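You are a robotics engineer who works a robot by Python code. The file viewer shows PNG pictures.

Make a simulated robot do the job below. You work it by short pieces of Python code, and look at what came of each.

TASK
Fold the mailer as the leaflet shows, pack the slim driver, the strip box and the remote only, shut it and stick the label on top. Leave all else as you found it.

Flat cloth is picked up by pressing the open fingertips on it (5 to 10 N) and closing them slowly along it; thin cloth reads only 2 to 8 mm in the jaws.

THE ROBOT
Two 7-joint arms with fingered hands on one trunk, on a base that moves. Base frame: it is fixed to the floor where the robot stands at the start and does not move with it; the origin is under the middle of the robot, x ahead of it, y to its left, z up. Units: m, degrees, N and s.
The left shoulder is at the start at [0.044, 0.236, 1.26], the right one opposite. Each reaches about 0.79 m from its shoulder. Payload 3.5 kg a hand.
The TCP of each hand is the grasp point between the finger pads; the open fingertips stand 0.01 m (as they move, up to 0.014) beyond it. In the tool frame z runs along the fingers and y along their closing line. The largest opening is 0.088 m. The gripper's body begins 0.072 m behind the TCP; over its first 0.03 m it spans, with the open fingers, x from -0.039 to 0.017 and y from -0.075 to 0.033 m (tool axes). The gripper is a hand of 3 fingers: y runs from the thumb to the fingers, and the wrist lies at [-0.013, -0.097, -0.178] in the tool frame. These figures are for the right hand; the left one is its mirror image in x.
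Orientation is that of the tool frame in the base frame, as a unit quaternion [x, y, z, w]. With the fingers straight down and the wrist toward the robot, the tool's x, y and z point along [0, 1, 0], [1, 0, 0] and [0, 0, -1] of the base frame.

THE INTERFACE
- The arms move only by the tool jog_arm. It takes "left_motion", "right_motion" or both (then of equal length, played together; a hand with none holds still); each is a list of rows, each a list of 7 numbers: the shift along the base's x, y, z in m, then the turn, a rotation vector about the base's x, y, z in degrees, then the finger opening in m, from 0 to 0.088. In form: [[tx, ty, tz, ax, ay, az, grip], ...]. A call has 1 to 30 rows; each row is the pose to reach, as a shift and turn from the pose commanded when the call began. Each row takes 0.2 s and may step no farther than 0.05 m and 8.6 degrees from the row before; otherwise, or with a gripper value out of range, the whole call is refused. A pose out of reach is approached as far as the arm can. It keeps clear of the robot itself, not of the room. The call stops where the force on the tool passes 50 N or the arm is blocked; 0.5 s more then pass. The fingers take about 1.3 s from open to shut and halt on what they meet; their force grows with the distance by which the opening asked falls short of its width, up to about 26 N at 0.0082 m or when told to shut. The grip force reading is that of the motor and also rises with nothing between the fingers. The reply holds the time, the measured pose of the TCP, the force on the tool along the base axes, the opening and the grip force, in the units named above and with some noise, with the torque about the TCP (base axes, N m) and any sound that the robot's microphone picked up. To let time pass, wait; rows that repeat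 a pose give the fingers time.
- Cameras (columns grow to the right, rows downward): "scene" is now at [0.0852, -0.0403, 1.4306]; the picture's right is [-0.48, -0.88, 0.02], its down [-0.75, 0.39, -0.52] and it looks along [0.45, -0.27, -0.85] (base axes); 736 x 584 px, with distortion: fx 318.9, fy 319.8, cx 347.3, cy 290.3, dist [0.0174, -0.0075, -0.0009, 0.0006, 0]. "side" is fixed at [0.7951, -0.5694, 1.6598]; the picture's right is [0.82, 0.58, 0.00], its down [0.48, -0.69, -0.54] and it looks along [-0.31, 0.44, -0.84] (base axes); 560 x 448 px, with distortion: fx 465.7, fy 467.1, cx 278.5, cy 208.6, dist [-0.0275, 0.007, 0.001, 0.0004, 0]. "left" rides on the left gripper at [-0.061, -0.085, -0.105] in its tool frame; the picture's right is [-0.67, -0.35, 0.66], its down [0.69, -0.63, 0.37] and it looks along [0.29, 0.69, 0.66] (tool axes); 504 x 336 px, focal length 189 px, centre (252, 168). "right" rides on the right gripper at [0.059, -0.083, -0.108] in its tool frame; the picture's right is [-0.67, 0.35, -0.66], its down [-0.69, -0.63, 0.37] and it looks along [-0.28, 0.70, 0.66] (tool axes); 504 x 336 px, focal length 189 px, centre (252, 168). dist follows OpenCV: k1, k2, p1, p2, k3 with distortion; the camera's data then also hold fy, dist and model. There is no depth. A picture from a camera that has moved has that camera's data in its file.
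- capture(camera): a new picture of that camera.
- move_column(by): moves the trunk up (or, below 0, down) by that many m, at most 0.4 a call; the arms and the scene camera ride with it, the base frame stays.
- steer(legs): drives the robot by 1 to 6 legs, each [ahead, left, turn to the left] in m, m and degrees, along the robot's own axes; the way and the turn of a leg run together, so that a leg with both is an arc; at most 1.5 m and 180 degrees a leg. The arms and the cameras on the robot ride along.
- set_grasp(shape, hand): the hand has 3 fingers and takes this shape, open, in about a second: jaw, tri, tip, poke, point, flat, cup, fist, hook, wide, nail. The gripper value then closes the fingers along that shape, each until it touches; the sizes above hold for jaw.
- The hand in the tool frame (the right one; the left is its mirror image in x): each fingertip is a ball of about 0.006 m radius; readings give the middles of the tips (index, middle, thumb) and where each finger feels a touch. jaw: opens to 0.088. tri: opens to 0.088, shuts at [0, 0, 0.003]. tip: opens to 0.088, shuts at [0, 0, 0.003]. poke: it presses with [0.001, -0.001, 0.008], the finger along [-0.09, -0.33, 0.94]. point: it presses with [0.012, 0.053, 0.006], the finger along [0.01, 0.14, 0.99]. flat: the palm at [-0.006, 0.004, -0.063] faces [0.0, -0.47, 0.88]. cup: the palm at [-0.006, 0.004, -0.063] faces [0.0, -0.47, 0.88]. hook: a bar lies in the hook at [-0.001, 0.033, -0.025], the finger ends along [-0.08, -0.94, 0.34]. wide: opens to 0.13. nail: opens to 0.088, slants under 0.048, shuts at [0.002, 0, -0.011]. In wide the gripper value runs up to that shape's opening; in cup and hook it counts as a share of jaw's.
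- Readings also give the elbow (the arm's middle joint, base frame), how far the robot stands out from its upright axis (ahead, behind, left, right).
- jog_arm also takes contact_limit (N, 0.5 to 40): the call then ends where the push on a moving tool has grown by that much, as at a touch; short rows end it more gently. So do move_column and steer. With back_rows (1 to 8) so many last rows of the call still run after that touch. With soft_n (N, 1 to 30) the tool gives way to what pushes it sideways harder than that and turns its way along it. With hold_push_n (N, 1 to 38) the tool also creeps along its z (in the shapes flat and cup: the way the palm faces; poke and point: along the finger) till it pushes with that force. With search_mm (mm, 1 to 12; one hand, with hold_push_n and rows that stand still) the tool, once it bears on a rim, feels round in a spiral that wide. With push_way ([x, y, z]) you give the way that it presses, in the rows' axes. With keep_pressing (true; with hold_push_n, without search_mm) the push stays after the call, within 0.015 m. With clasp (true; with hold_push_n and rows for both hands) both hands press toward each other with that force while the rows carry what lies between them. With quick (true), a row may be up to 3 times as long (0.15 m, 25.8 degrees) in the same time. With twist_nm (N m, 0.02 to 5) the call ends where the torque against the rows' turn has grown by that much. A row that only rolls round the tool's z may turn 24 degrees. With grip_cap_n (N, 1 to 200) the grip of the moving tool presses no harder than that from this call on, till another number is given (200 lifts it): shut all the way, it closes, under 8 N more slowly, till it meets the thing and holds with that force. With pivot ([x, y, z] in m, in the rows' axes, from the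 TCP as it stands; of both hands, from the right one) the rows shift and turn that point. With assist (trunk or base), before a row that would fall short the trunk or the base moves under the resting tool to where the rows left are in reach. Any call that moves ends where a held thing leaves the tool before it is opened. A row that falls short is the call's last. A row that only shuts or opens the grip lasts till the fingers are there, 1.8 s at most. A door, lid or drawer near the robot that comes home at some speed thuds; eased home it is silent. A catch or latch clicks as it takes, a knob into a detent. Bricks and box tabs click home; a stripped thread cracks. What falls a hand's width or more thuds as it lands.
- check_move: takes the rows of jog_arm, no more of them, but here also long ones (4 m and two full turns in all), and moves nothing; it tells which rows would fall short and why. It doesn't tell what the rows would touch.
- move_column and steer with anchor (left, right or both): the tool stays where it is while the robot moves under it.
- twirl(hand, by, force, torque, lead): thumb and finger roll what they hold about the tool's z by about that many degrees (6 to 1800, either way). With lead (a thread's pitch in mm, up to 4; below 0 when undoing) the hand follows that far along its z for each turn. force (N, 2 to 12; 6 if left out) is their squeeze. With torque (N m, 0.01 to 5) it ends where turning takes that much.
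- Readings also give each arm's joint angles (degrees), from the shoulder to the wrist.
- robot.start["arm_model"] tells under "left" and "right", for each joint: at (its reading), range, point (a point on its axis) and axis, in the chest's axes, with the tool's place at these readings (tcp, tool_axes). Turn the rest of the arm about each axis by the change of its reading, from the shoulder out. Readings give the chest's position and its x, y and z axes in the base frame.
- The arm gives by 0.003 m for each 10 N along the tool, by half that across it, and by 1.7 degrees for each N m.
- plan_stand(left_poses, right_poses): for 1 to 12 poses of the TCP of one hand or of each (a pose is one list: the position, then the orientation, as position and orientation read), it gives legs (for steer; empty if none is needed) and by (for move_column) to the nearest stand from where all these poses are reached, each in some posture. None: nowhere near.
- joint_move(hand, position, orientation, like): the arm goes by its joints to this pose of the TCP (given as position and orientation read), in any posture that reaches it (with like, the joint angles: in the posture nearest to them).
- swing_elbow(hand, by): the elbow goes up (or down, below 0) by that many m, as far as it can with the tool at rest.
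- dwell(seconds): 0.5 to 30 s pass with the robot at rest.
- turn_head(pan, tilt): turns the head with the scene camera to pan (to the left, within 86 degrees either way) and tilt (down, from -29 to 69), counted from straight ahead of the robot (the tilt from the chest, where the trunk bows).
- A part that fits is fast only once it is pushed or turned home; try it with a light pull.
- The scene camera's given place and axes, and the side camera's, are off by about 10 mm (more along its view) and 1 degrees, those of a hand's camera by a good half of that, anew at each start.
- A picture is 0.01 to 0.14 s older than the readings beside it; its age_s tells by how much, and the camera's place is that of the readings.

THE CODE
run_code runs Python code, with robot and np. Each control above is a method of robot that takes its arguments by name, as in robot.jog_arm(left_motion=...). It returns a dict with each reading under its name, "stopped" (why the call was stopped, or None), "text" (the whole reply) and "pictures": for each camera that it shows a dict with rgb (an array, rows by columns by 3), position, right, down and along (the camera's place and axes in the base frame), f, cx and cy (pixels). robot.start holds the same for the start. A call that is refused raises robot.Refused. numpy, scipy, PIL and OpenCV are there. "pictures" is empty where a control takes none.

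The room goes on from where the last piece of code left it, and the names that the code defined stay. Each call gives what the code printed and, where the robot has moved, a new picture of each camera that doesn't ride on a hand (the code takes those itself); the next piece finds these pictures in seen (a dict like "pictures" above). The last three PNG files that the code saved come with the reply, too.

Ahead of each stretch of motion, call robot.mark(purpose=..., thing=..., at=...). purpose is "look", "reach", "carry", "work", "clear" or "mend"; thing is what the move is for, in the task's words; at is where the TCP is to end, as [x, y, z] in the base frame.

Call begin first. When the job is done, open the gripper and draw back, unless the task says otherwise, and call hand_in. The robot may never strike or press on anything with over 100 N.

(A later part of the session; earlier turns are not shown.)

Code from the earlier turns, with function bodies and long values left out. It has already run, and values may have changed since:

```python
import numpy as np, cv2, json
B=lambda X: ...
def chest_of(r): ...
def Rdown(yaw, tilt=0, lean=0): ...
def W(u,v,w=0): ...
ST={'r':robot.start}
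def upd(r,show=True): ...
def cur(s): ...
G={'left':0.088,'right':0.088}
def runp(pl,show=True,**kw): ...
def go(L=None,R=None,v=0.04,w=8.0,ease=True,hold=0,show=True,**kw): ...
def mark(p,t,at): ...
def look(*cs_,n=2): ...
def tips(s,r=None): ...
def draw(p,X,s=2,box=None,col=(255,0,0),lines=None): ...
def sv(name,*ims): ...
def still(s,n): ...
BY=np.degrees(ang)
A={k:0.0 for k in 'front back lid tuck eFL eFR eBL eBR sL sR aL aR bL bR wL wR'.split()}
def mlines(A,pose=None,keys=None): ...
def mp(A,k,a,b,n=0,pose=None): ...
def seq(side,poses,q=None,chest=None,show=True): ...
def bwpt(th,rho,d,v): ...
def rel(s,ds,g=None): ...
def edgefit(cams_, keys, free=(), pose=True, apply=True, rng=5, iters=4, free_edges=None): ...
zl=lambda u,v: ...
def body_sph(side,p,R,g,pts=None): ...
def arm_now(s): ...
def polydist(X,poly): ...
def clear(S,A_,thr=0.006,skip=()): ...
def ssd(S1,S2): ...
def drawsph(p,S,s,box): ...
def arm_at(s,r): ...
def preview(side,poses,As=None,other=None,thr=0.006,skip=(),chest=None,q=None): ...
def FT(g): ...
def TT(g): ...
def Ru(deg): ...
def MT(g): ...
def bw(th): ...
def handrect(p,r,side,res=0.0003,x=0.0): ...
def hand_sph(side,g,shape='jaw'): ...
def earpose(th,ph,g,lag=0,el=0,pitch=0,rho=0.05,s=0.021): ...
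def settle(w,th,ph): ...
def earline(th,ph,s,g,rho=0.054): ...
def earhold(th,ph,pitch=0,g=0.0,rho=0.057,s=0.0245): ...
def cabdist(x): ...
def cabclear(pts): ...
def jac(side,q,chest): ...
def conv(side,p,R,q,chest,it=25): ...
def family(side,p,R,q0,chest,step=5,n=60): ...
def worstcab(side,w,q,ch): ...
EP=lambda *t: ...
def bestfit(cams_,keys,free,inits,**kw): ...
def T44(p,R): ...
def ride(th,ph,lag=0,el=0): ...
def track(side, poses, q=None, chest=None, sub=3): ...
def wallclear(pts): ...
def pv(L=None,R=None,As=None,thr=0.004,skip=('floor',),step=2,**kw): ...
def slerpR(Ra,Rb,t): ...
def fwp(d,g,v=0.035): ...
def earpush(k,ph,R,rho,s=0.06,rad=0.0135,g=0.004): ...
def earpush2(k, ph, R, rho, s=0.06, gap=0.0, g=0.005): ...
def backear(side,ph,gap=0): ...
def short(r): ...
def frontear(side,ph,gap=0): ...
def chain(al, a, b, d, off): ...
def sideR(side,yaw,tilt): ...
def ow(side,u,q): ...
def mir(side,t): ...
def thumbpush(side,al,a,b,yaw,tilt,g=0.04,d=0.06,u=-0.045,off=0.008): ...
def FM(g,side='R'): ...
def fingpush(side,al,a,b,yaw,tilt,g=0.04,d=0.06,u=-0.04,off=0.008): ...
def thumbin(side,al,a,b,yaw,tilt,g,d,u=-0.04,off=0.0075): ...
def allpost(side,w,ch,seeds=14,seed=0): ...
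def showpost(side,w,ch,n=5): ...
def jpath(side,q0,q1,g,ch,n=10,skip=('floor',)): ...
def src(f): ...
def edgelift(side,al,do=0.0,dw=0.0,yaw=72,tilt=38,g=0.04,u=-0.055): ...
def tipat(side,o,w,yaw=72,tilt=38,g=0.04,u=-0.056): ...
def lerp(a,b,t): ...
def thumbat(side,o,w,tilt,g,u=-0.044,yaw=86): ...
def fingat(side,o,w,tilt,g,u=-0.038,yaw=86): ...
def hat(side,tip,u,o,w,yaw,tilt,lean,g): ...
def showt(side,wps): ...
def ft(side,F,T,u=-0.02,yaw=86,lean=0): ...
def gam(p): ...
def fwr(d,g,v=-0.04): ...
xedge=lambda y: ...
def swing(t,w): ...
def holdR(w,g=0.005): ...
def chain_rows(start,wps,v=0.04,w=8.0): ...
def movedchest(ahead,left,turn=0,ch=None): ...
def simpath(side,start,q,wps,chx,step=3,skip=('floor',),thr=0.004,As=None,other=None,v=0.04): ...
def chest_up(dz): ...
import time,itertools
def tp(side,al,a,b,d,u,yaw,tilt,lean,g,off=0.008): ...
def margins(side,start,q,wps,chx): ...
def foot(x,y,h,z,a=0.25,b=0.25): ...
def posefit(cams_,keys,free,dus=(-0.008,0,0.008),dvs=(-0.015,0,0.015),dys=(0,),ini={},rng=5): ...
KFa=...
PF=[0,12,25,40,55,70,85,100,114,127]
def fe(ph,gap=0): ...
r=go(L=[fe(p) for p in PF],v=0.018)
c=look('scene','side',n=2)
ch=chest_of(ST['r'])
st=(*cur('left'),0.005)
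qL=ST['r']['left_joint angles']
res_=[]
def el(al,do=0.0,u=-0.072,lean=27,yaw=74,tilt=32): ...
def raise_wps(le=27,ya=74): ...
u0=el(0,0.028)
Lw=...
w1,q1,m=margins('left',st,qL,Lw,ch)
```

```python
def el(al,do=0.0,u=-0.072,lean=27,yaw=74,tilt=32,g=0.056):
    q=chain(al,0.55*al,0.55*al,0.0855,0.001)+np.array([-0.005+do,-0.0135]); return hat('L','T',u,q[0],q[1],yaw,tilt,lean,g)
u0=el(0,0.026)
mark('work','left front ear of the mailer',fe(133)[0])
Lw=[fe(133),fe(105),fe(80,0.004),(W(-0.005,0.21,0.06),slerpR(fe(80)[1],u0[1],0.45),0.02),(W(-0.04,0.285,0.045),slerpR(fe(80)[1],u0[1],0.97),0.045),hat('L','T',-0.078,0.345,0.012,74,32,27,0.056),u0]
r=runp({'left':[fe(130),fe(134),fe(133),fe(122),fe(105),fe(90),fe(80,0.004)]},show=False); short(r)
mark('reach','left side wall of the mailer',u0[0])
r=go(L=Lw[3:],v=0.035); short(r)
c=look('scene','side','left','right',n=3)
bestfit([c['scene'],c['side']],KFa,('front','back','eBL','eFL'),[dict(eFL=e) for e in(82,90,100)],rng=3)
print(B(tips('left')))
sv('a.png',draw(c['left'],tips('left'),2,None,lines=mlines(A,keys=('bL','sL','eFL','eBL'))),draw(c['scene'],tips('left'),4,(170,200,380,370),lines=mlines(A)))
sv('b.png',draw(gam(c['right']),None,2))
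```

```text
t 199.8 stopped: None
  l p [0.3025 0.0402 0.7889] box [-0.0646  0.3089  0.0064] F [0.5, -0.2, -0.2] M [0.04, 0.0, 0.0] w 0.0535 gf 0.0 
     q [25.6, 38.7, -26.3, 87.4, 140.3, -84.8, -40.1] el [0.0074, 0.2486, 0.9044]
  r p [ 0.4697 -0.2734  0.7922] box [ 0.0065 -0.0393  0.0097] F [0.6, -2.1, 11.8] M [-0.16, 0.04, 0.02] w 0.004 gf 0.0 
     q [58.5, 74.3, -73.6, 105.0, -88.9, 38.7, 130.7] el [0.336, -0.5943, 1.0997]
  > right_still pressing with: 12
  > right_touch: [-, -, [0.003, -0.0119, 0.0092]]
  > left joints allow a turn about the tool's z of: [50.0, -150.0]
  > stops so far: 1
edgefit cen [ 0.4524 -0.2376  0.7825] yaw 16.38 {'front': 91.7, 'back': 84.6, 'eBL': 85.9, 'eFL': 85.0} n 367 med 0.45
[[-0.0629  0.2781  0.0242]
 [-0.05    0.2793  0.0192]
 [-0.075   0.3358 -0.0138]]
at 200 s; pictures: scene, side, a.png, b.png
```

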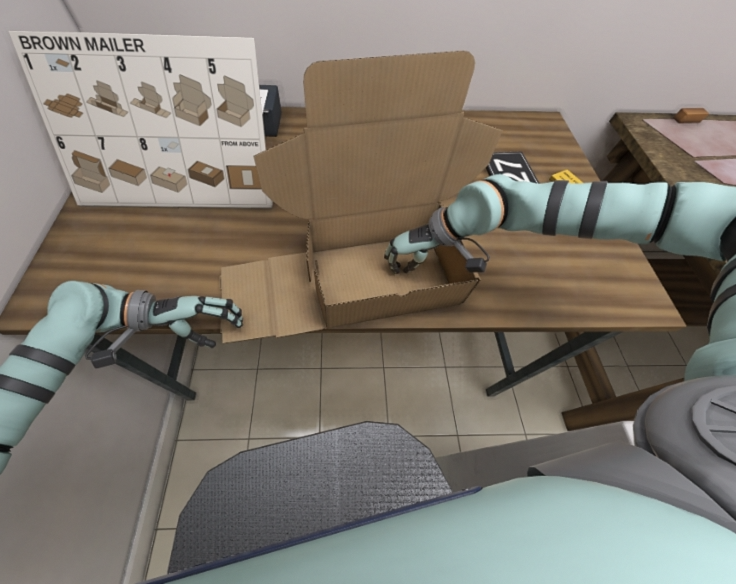

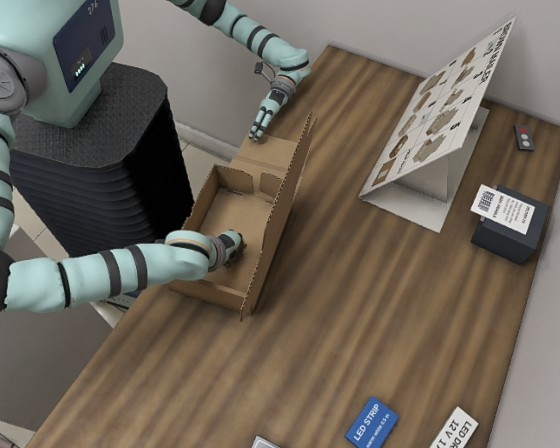

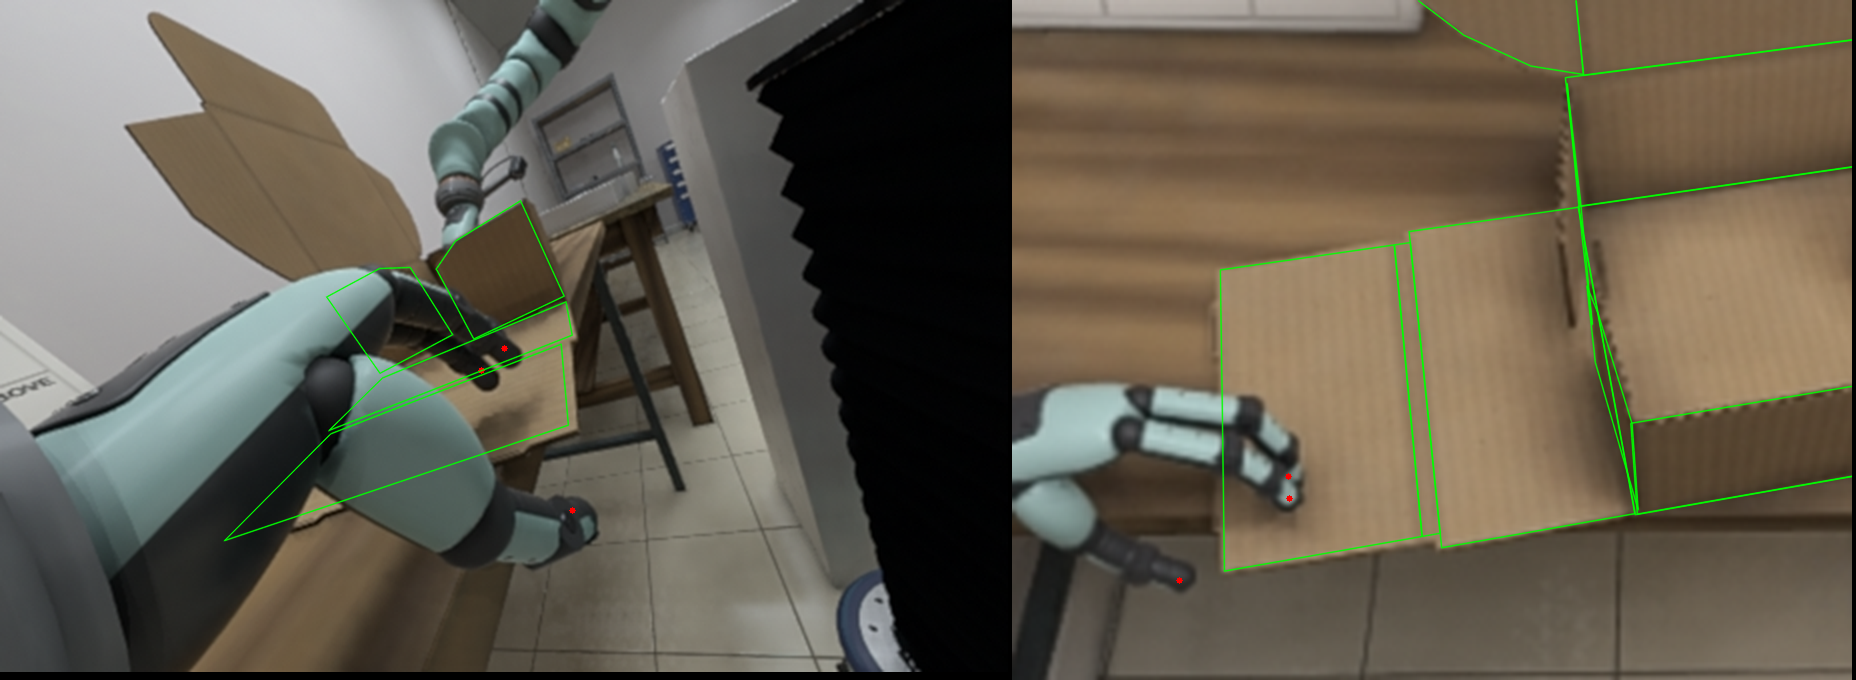

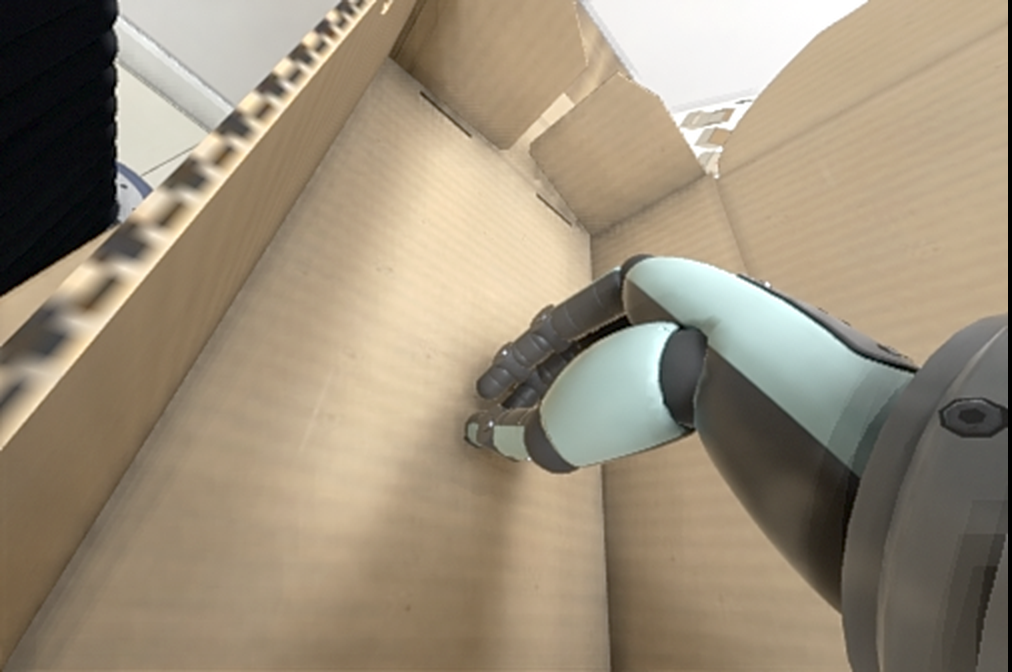

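```python
Lw=[el(0,0.0,u=-0.069),el(6,u=-0.069),el(12,u=-0.068),el(18,u=-0.067)]
mark('work','left side wall of the mailer',Lw[-1][0])
r=go(L=Lw,v=0.02); short(r)
c=look('scene','side','left',n=2)
A.update(sL=20,aL=5,bL=5); print(B(tips('left')))
KFb={**KFa,'sL':[0,2]}
edgefit([c['scene'],c['side']],KFb,free=('sL','bL','front'),rng=4)
sv('a.png',draw(c['left'],tips('left'),2,None,lines=mlines(A,keys=('bL','sL'))),draw(c['scene'],tips('left'),4,(170,200,380,370),lines=mlines(A)))
```

```text
t 201.7 stopped: None
  l p [ 0.3253 -0.0057  0.868 ] box [-0.0566  0.2583  0.0855] F [-0.3, 1.9, 1.6] M [0.0, 0.03, 0.0] w 0.0554 gf 0.1 
     q [32.0, 40.0, -27.9, 99.5, 134.7, -76.6, -26.2] el [0.0407, 0.2587, 0.923]
  r p [ 0.4699 -0.2761  0.7907] box [ 0.0059 -0.0419  0.0082] F [0.4, -2.7, 6.5] M [-0.09, 0.04, 0.02] w 0.0076 gf 11.6 
     q [58.2, 74.4, -73.5, 105.0, -88.7, 38.5, 130.5] el [0.3347, -0.592, 1.096]
  > left_touch: [-, -, [-0.0028, -0.0317, -0.015]]
  > right_still pressing with: 12
  > right_touch: [-, -, [0.002, -0.0088, 0.0091]]
  > left joints allow a turn about the tool's z of: [50.0, -190.0]
  > stops so far: 1
[[-0.0539  0.2276  0.1032]
 [-0.041   0.2289  0.0982]
 [-0.0658  0.2845  0.0653]]
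edgefit cen [ 0.4527 -0.238   0.7825] yaw 16.38 {'sL': 17.5, 'bL': 13.9, 'front': 91.7} n 389 med 0.46
at 202 s; pictures: scene, side, a.png
```

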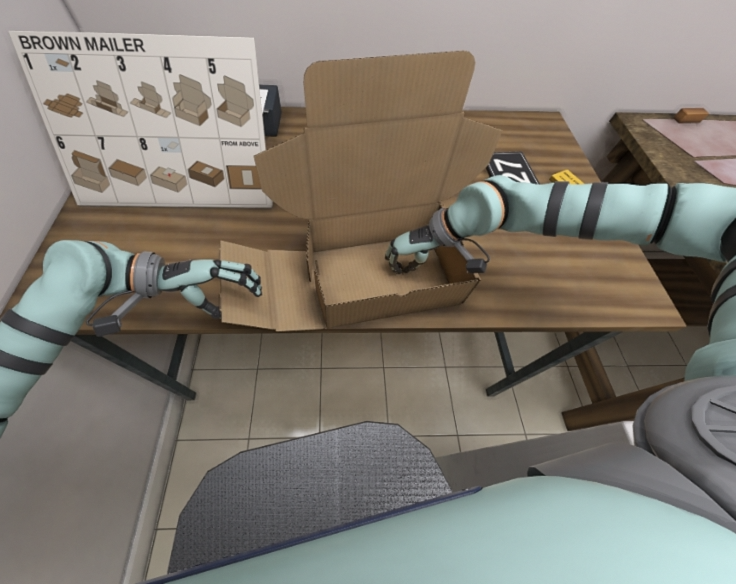

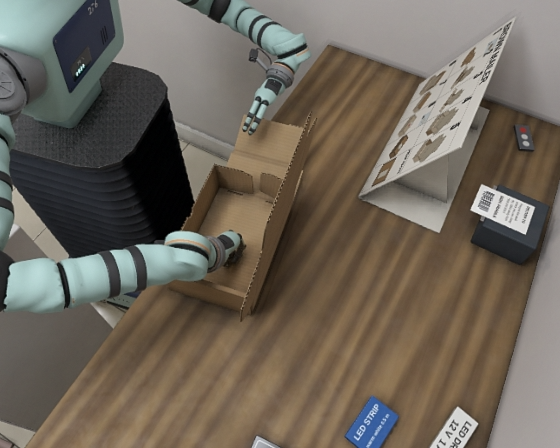

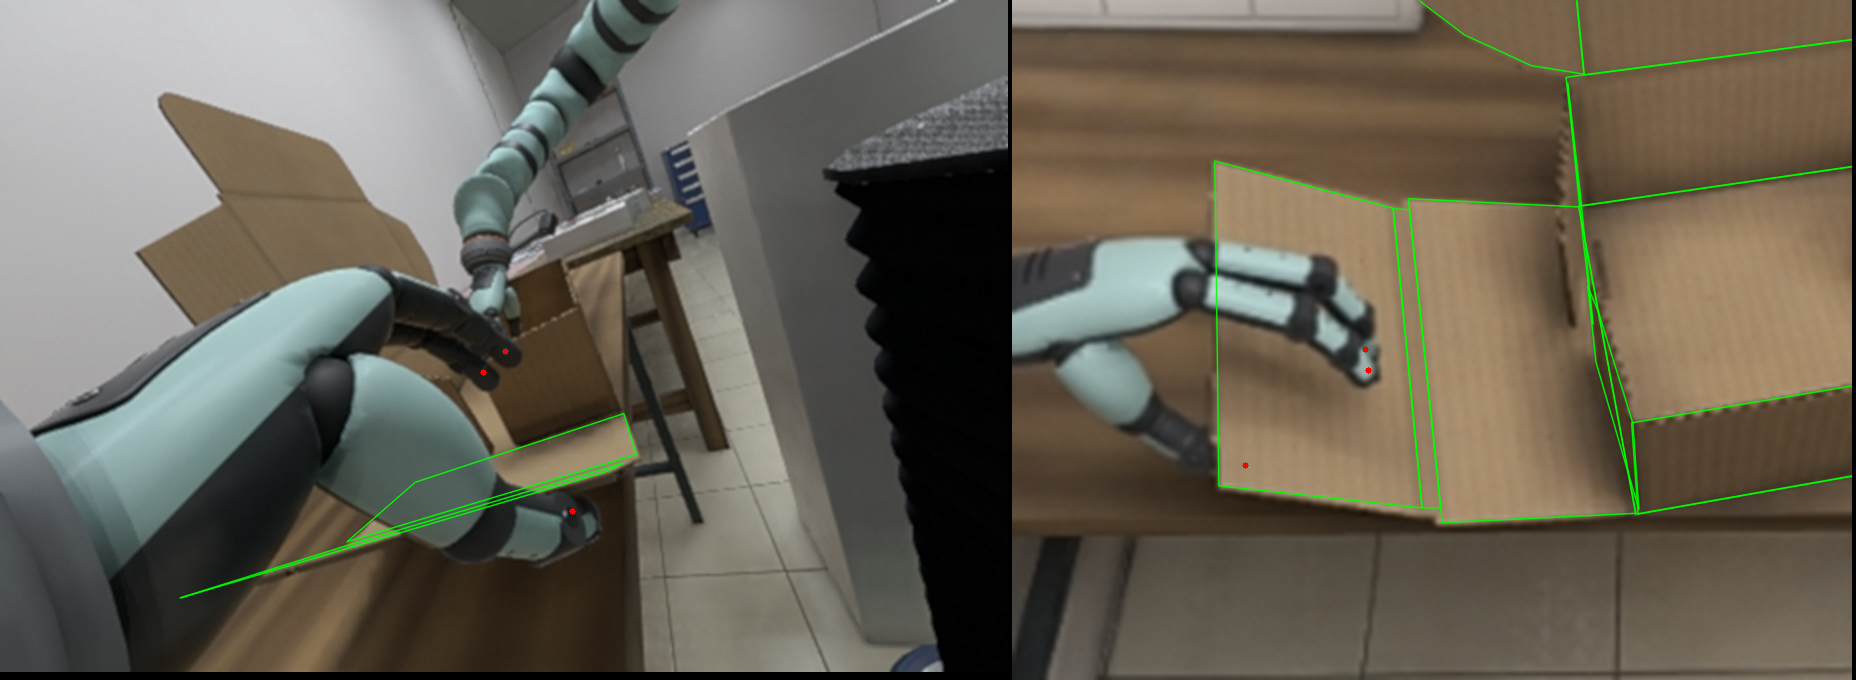

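```python
le,ya=27,74
Lw=[tp('L',27,12,12,0.069,-0.065,ya+2,33,le,0.052),tp('L',40,12,11,0.066,-0.06,ya+4,31,le,0.048),tp('L',55,10,10,0.06,-0.052,ya+7,27,le*0.8,0.044),tp('L',72,9,9,0.054,-0.043,84,22,le*0.55,0.042),tp('L',88,10,10,0.049,-0.034,87,17,le*0.3,0.042),
      tp('L',88.5,19,21,0.049,-0.03,89,15,2,0.042),tp('L',88.5,28,34,0.049,-0.027,90,14,0,0.04),tp('L',88.5,38,46,0.049,-0.025,90,14,0,0.036)]
mark('work','left side wall and roll flap of the mailer',Lw[-1][0])
r=go(L=Lw,v=0.022); short(r)
c=look('scene','side','left','right',n=2)
print(B(tips('left')))
bestfit([c['scene'],c['side'],c['left'],c['right']],KFb,('front','back','sL','aL','bL'),[dict(sL=s,aL=38,bL=b,eBL=90,eFL=90) for s in(84,88) for b in(42,50)],rng=4)
print(B(mp(A,'bL',-0.04,0.3125)),B(mp(A,'bL',-0.04,0.227)))
sv('a.png',draw(c['left'],tips('left'),2,None,lines=mlines(A,keys=('bL','sL'))),draw(c['scene'],tips('left'),4,(240,170,450,340),lines=mlines(A)))
sv('b.png',draw(gam(c['right']),tips('left'),4,(150,0,400,130)))
```

```text
t 204.8 stopped: None
  l p [ 0.4116 -0.1899  0.8992] box [-0.0258  0.0577  0.1167] F [0.2, -1.0, 2.9] M [0.06, 0.02, 0.0] w 0.0353 gf 0.0 
     q [64.6, 19.7, -51.4, 93.6, 93.5, -68.3, -2.7] el [0.2004, 0.1552, 0.9827]
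  r p [ 0.4691 -0.2731  0.7923] box [ 0.0059 -0.0383  0.0098] F [-0.7, 1.7, 10.6] M [0.04, 0.05, 0.0] w 0.0053 gf 1.0 
     q [58.2, 74.1, -73.4, 104.9, -88.8, 38.4, 130.5] el [0.3383, -0.5877, 1.0981]
  > left_touch: [-, -, [-0.0034, -0.0251, 0.0102]]
  > right_still pressing with: 12
  > right_touch: [[0.007, 0.0039, 0.007], [-0.0062, 0.0043, 0.0091], [0.0016, -0.0047, 0.0071]]
  > left joints allow a turn about the tool's z of: [230.0, -110.0]
  > stops so far: 1
[[-0.0311  0.0327  0.1198]
 [-0.0172  0.0339  0.1203]
 [-0.027   0.0791  0.1099]]
edgefit cen [ 0.4529 -0.2378  0.7825] yaw 16.55 {'front': 92.3, 'back': 84.6, 'sL': 91.8, 'aL': 29.8, 'bL': 47.6} n 436 med 0.46
[-0.04    0.0411  0.1098] [-0.04    0.1251  0.0938]
at 205 s; pictures: scene, side, a.png, b.png
```

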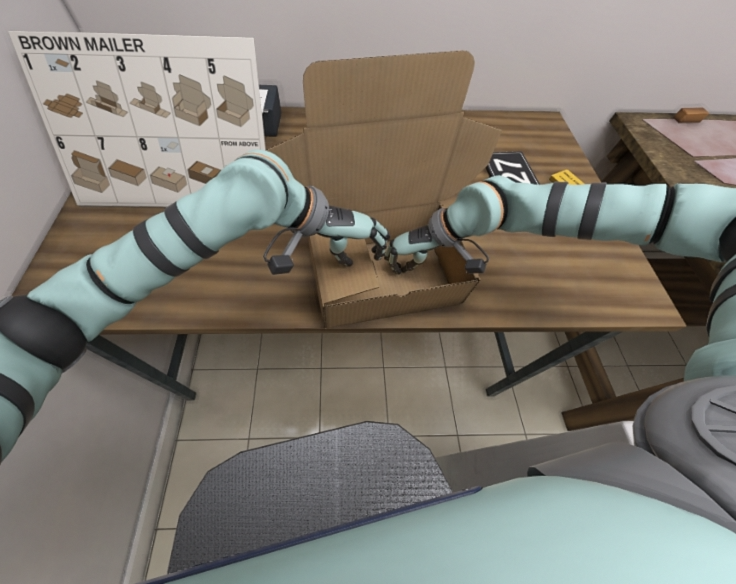

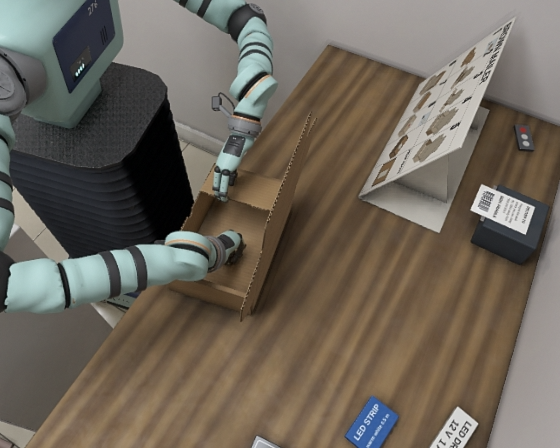

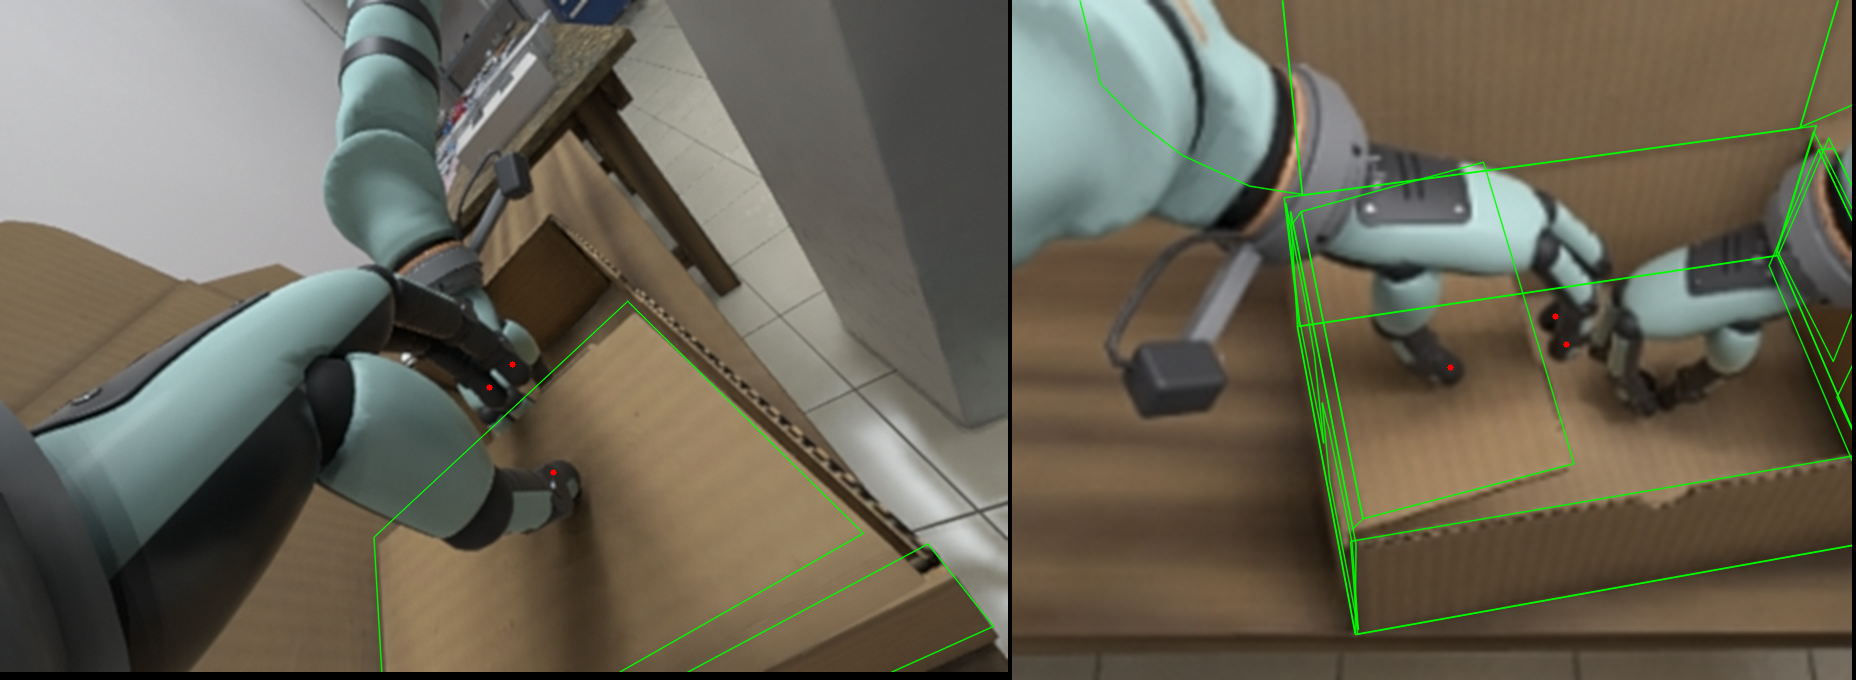

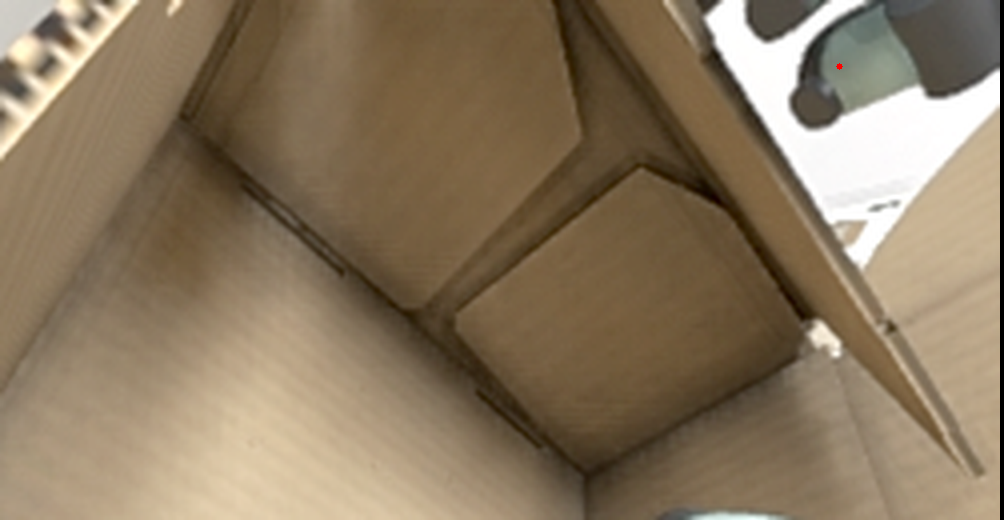

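```python
uL=-0.024
Ra=[hat('L','T',-0.027,0.079,0.105,90,13,0,0.02),hat('L','T',-0.027,0.079,0.1025,90,9,0,0.009),hat('L','F',uL,0.0575,0.1012,90,-4,0,0.013),hat('L','F',uL,0.0585,0.1012,90,-4,0,0.05),hat('L','F',uL,0.059,0.1012,90,-1.5,0,0.088)]
FTL=[((0.060,0.099),(0.153,0.080)),((0.064,0.093),(0.143,0.072)),((0.072,0.080),(0.141,0.064)),((0.078,0.066),(0.141,0.054)),((0.086,0.054),(0.141,0.045)),((0.097,0.044),(0.142,0.037)),((0.107,0.038),(0.1435,0.032))]
Rb=[ft('L',F,T,u=uL+0.001*i,yaw=90) for i,(F,T) in enumerate(FTL)]
Rb.append((W(-0.016,0.1297,0.033),Rdown(BY-90,10,0),0.02))
showt('L',Ra+Rb)
_=pv(L=Ra+Rb,As=dict(sL=90,aL=80,bL=100),skip=('floor','bL','sL','aL','eFL','eBL'),v=0.011,w=6,step=4)
mark('work','left roll flap of the mailer',Rb[3][0])
r=go(L=Ra+Rb[:4],v=0.011,w=6); short(r)
c=look('scene','side','left','right',n=2)
print(B(tips('left')))
sv('a.png',draw(c['left'],tips('left'),2,None),draw(gam(c['right']),tips('left'),4,(150,0,400,130)))
```

```text
[((-0.032), (0.0472), (0.1121)), ((-0.018), (0.0471), (0.1116)), ((-0.027), (0.079), (0.105))] 0.02
[((-0.032), (0.0575), (0.1058)), ((-0.018), (0.0574), (0.1053)), ((-0.027), (0.079), (0.1025))] 0.009
[((-0.031), (0.0575), (0.1014)), ((-0.017), (0.0575), (0.101)), ((-0.026), (0.0831), (0.1034))] 0.013
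[((-0.031), (0.0585), (0.1014)), ((-0.017), (0.0585), (0.101)), ((-0.026), (0.1202), (0.1063))] 0.05
[((-0.031), (0.059), (0.1014)), ((-0.017), (0.059), (0.101)), ((-0.026), (0.1579), (0.105))] 0.088
[((-0.031), (0.0601), (0.0992)), ((-0.017), (0.0599), (0.0988)), ((-0.026), (0.1532), (0.0812))] 0.084
[((-0.03), (0.0641), (0.0932)), ((-0.016), (0.0639), (0.0928)), ((-0.025), (0.1433), (0.073))] 0.07
[((-0.029), (0.0721), (0.0802)), ((-0.015), (0.0719), (0.0798)), ((-0.024), (0.1412), (0.0649))] 0.059
[((-0.028), (0.078), (0.0662)), ((-0.014), (0.078), (0.0658)), ((-0.023), (0.1412), (0.0548))] 0.052
[((-0.027), (0.086), (0.0542)), ((-0.013), (0.086), (0.0538)), ((-0.022), (0.1411), (0.0457))] 0.044
[((-0.026), (0.097), (0.0442)), ((-0.012), (0.097), (0.0438)), ((-0.021), (0.1421), (0.0376))] 0.033
[((-0.025), (0.107), (0.0382)), ((-0.011), (0.107), (0.0378)), ((-0.02), (0.1436), (0.0325))] 0.025
[((-0.021), (0.1137), (0.033)), ((-0.007), (0.1136), (0.0325)), ((-0.016), (0.1458), (0.0276))] 0.02
3 | l [ 72  19 -57  90  96 -78   7] el[0.23 0.15 1.02]  wall 0.21 {} 
7 | l [ 73  22 -59  92  98 -81   9] el[0.22 0.16 1.03]  wall 0.20 {} 
11 | l [ 63  26 -53  97  95 -72  -2] el[0.19 0.19 0.99]  wall 0.16 {} 
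15 | l [ 58  25 -52  94  94 -68 -10] el[0.17 0.19 0.96]  wall 0.16 {} 
19 | l [ 55  26 -52  92  94 -67 -16] el[0.16 0.19 0.95]  wall 0.16 {} 
t 208.6 stopped: None
  l p [ 0.3982 -0.1413  0.8451] box [-0.025   0.1081  0.0626] F [0.1, -0.6, 2.9] M [-0.06, 0.01, -0.03] w 0.0613 gf 4.6 
     q [57.1, 25.0, -51.6, 95.3, 93.6, -68.0, -10.1] el [0.1718, 0.1878, 0.9608]
  r p [ 0.4691 -0.2732  0.7925] box [ 0.0054 -0.0386  0.01  ] F [-0.2, -1.5, 11.6] M [-0.03, 0.04, -0.01] w 0.0051 gf 0.8 
     q [58.2, 74.2, -73.4, 105.0, -88.8, 38.4, 130.6] el [0.3383, -0.5877, 1.0981]
  > left_touch: [[-0.005, 0.035, 0.007], -, -]
  > right_still pressing with: 12
  > right_touch: [[0.0068, 0.0041, 0.0083], [-0.0059, 0.0049, 0.0092], [0.0018, -0.0069, 0.0077]]
  > left joints allow a turn about the tool's z of: [220.0, -110.0]
  > stops so far: 1
[[-0.0297  0.0698  0.067 ]
 [-0.0165  0.068   0.0672]
 [-0.0251  0.1413  0.0533]]
at 209 s; pictures: scene, side
```

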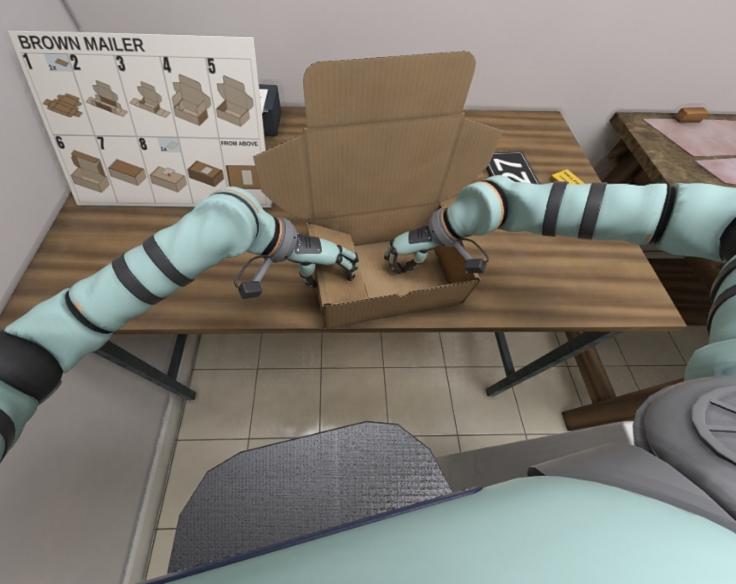

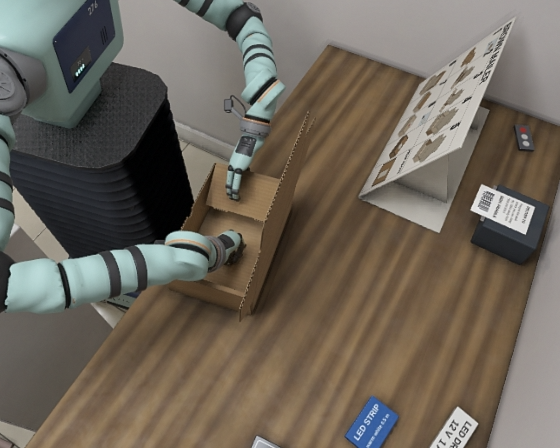

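```python
mark('work','left roll flap of the mailer',W(-0.016,0.1297,0.024))
r=go(L=Rb[4:],v=0.009,w=6); short(r)
print(B(tips('left')))
if not r['stopped']:
    rows=[[0,0,0,0,0,0,g] for g in(0.02,0.02,0.02,0.02,0.02,0.015,0.010,0.005,0.0,0.0,0.0)]
    r=robot.jog_arm(left_motion=rows,hold_push_n=28,push_way=[0,0,-1]); G['left']=0.0; upd(r); short(r)
    print([k for k in r if 'sound' in k or 'hear' in k])
c=look('scene','side','left','right',n=5)
print(B(tips('left')))
sv('a2.png',draw(gam(c['left']),None,2,None),draw(gam(c['right']),None,6,(170,0,340,140)))
```

```text
t 210.5 stopped: stopped in row 5 (left hand): the held thing left the tool; the commanded pose is now the measured one
  l p [ 0.4006 -0.1268  0.8263] box [-0.0186  0.1213  0.0438] F [0.9, -1.4, 0.6] M [0.0, -0.01, 0.03] w 0.0326 gf 9.0 
     q [56.4, 25.6, -52.3, 93.5, 93.7, -68.3, -11.4] el [0.168, 0.1906, 0.9601]
  r p [ 0.4691 -0.2732  0.7925] box [ 0.0054 -0.0386  0.01  ] F [-1.2, -1.5, 11.6] M [0.0, 0.07, 0.04] w 0.0051 gf 0.3 
     q [58.2, 74.3, -73.4, 105.1, -88.8, 38.5, 130.6] el [0.3383, -0.5877, 1.0981]
  > left_touch: [[-0.0047, 0.0182, 0.005], [0.0088, 0.0173, 0.0048], [-0.001, -0.014, 0.0016]]
  > right_still pressing with: 12
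  > right_touch: [[0.0074, 0.0057, 0.0071], [-0.006, 0.0052, 0.0088], [0.0022, -0.0068, 0.0081]]
  > left joints allow a turn about the tool's z of: [220.0, -110.0]
  > stops so far: 1
  > stopped in row 5 (left hand): the held thing left the tool; the commanded pose is now the measured one
!! stopped in row 5 (left hand): the held thing left the tool; the commanded pose is now the measured one []
[[-0.0233  0.0992  0.0444]
 [-0.0099  0.0979  0.0447]
 [-0.0194  0.1405  0.0378]]
[[-0.0233  0.0992  0.0444]
 [-0.0099  0.0979  0.0447]
 [-0.0194  0.1405  0.0378]]
at 211 s; pictures: scene, side
```

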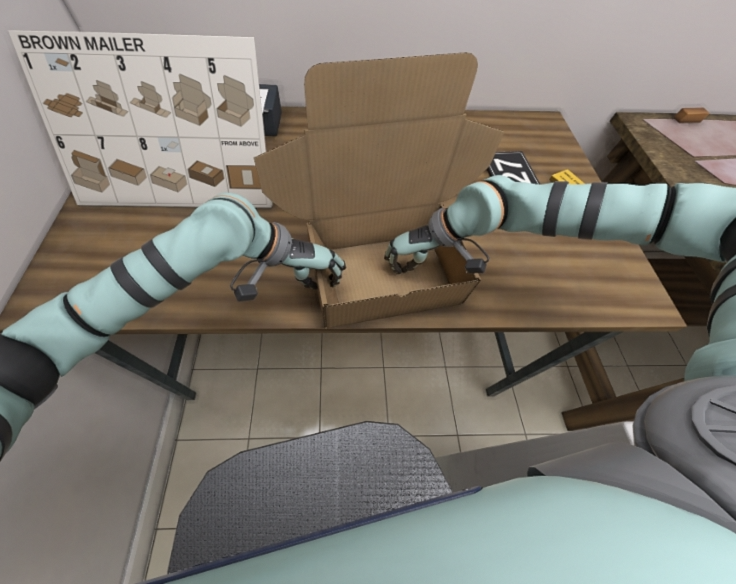

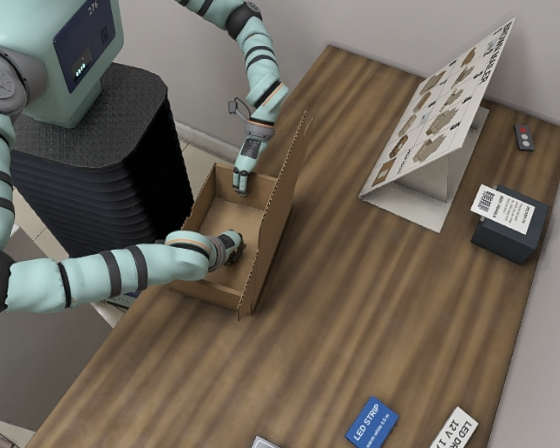

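```python
G['left']=0.028
r=go(L=Rb[6:],v=0.008,w=6); short(r)
print(B(tips('left')))
if not r['stopped']:
    rows=[[0,0,0,0,0,0,g] for g in(0.02,0.02,0.02,0.02,0.02,0.015,0.010,0.005,0.0,0.0,0.0)]
    r=robot.jog_arm(left_motion=rows,hold_push_n=28,push_way=[0,0,-1]); G['left']=0.0; upd(r); short(r)
    print([k for k in r if 'sound' in k or 'hear' in k])
c=look('scene','side','left','right',n=5)
print(B(tips('left')))
sv('a.png',draw(gam(c['left']),None,1.8,None),draw(gam(c['right']),None,6,(170,0,340,140)))
```

```text
t 212.2 stopped: None
  l p [ 0.4005 -0.1218  0.8186] box [-0.0172  0.1261  0.0361] F [0.0, -7.8, 5.8] M [-0.06, 0.0, -0.06] w 0.023 gf 0.0 
     q [54.7, 26.0, -51.6, 92.7, 94.8, -67.1, -15.4] el [0.1576, 0.1912, 0.9564]
  r p [ 0.4691 -0.2735  0.7926] box [ 0.0053 -0.0389  0.0101] F [-0.9, 0.5, 13.4] M [0.04, 0.04, -0.03] w 0.0051 gf 0.1 
     q [58.1, 74.2, -73.3, 104.9, -88.7, 38.4, 130.5] el [0.3383, -0.5877, 1.0981]
  > left_touch: [[-0.0054, 0.0158, 0.0043], [0.0091, 0.0163, 0.0053], -]
  > right_still pressing with: 12
  > right_touch: [[0.0084, 0.006, 0.0096], [-0.0065, 0.0061, 0.0093], [0.0014, -0.0064, 0.0088]]
  > left joints allow a turn about the tool's z of: [220.0, -110.0]
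  > stops so far: 1
[[-0.022   0.1063  0.0354]
 [-0.0087  0.1057  0.0366]
 [-0.0177  0.1432  0.0307]]
t 214.9 stopped: None
  l p [ 0.4003 -0.1208  0.8019] box [-0.0171  0.1271  0.0194] F [-1.1, -4.7, 27.1] M [0.1, 0.11, -0.14] w 0.0223 gf 25.7 
     q [53.4, 24.9, -51.8, 90.0, 94.6, -65.8, -19.1] el [0.1561, 0.1847, 0.9448]
  r p [ 0.4692 -0.2725  0.7927] box [ 0.0057 -0.0379  0.0102] F [-0.6, 3.1, 11.2] M [0.07, 0.08, -0.04] w 0.0047 gf 0.7 
     q [58.1, 73.9, -73.2, 104.4, -88.4, 38.5, 130.1] el [0.3384, -0.5914, 1.093]
  > left_mean force: [1.43, -7.42, 19.9]
  > left_touch: [[-0.0028, 0.0162, 0.0036], [0.0103, 0.0163, 0.0042], [0.0011, -0.0131, 0.0032]]
  > right_mean force: [-0.87, 2.44, 11.93]
  > right_still pressing with: 12
  > right_touch: [[0.0076, 0.0071, 0.0092], [-0.0059, 0.0065, 0.0083], [0.0032, -0.0076, 0.0093]]
  > left joints allow a turn about the tool's z of: [220.0, -110.0]
  > stops so far: 1
[]
[[-0.0217  0.1089  0.0205]
 [-0.0073  0.1079  0.0197]
 [-0.0159  0.1431  0.015 ]]
at 215 s; pictures: scene, side, a.png
```

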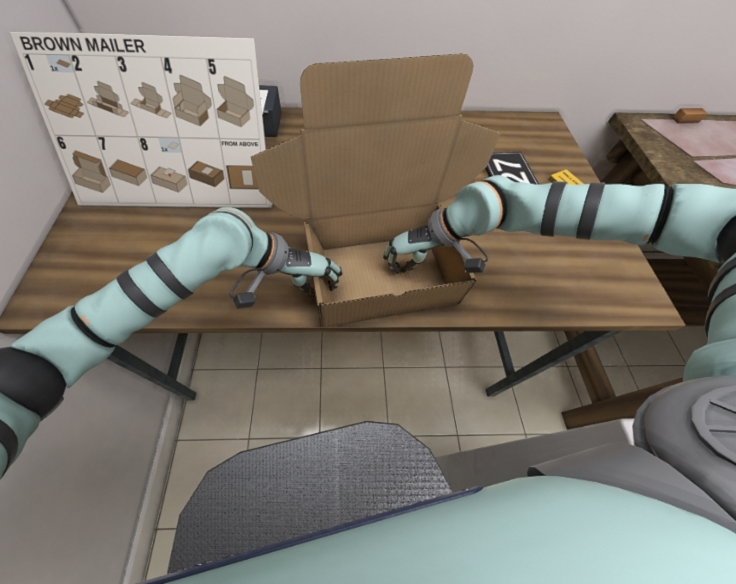

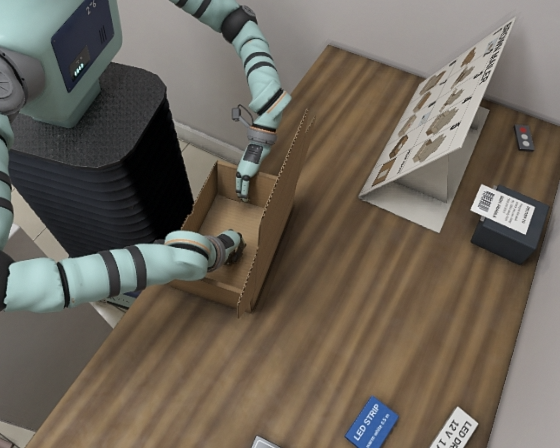

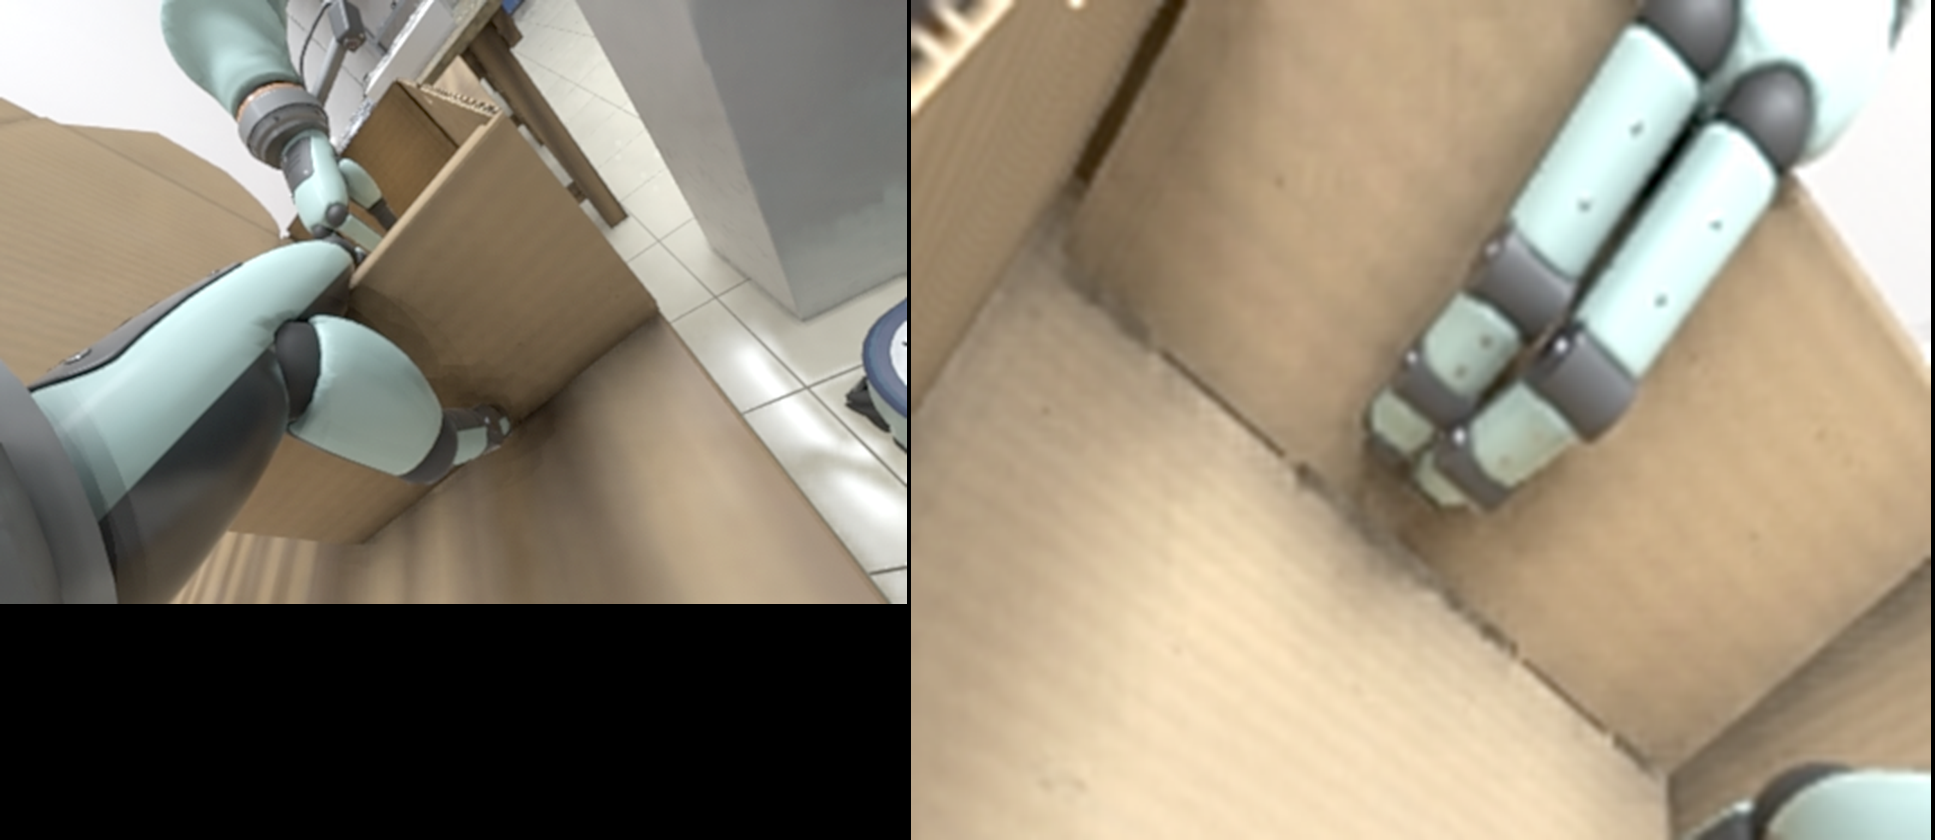

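```python
r=robot.jog_arm(left_motion=still('left',5),hold_push_n=6,push_way=[0,0,-1]); upd(r); short(r)
print([k for k in r if 'sound' in k or 'hear' in k])
c=look('scene','side','left','right',n=5)
print(B(tips('left')))
sv('a.png',draw(gam(c['left']),None,1.8,None),draw(gam(c['right']),None,6,(170,0,340,140)))
```

```text
t 216.1 stopped: None
  l p [ 0.4006 -0.1202  0.8046] box [-0.0167  0.1276  0.0221] F [-0.2, -5.4, 5.2] M [0.14, 0.08, -0.11] w 0.0194 gf 25.8 
     q [53.7, 25.3, -52.0, 90.9, 94.2, -66.2, -17.8] el [0.1529, 0.1907, 0.9485]
  r p [ 0.4695 -0.2726  0.7927] box [ 0.0059 -0.0381  0.0102] F [-3.0, 2.8, 11.1] M [0.06, 0.12, 0.02] w 0.0046 gf 0.7 
     q [58.1, 74.1, -73.2, 104.9, -88.5, 38.5, 130.3] el [0.3344, -0.5918, 1.0936]
  > left_mean force: [-0.32, -5.07, 10.96]
  > left_touch: [[-0.0021, 0.0124, 0.0031], [0.0093, 0.0132, 0.0039], [0.0009, -0.012, 0.0032]]
  > right_mean force: [-2.64, 2.44, 11.66]
  > right_still pressing with: 12
  > right_touch: [[0.0078, 0.0076, 0.0097], [-0.0066, 0.0061, 0.0091], [0.0032, -0.0094, 0.0099]]
  > left joints allow a turn about the tool's z of: [220.0, -110.0]
  > stops so far: 1
[]
[[-0.0191  0.1113  0.0218]
 [-0.0084  0.1108  0.0222]
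 [-0.0154  0.1436  0.0178]]
at 216 s; pictures: scene, side, a.png
```

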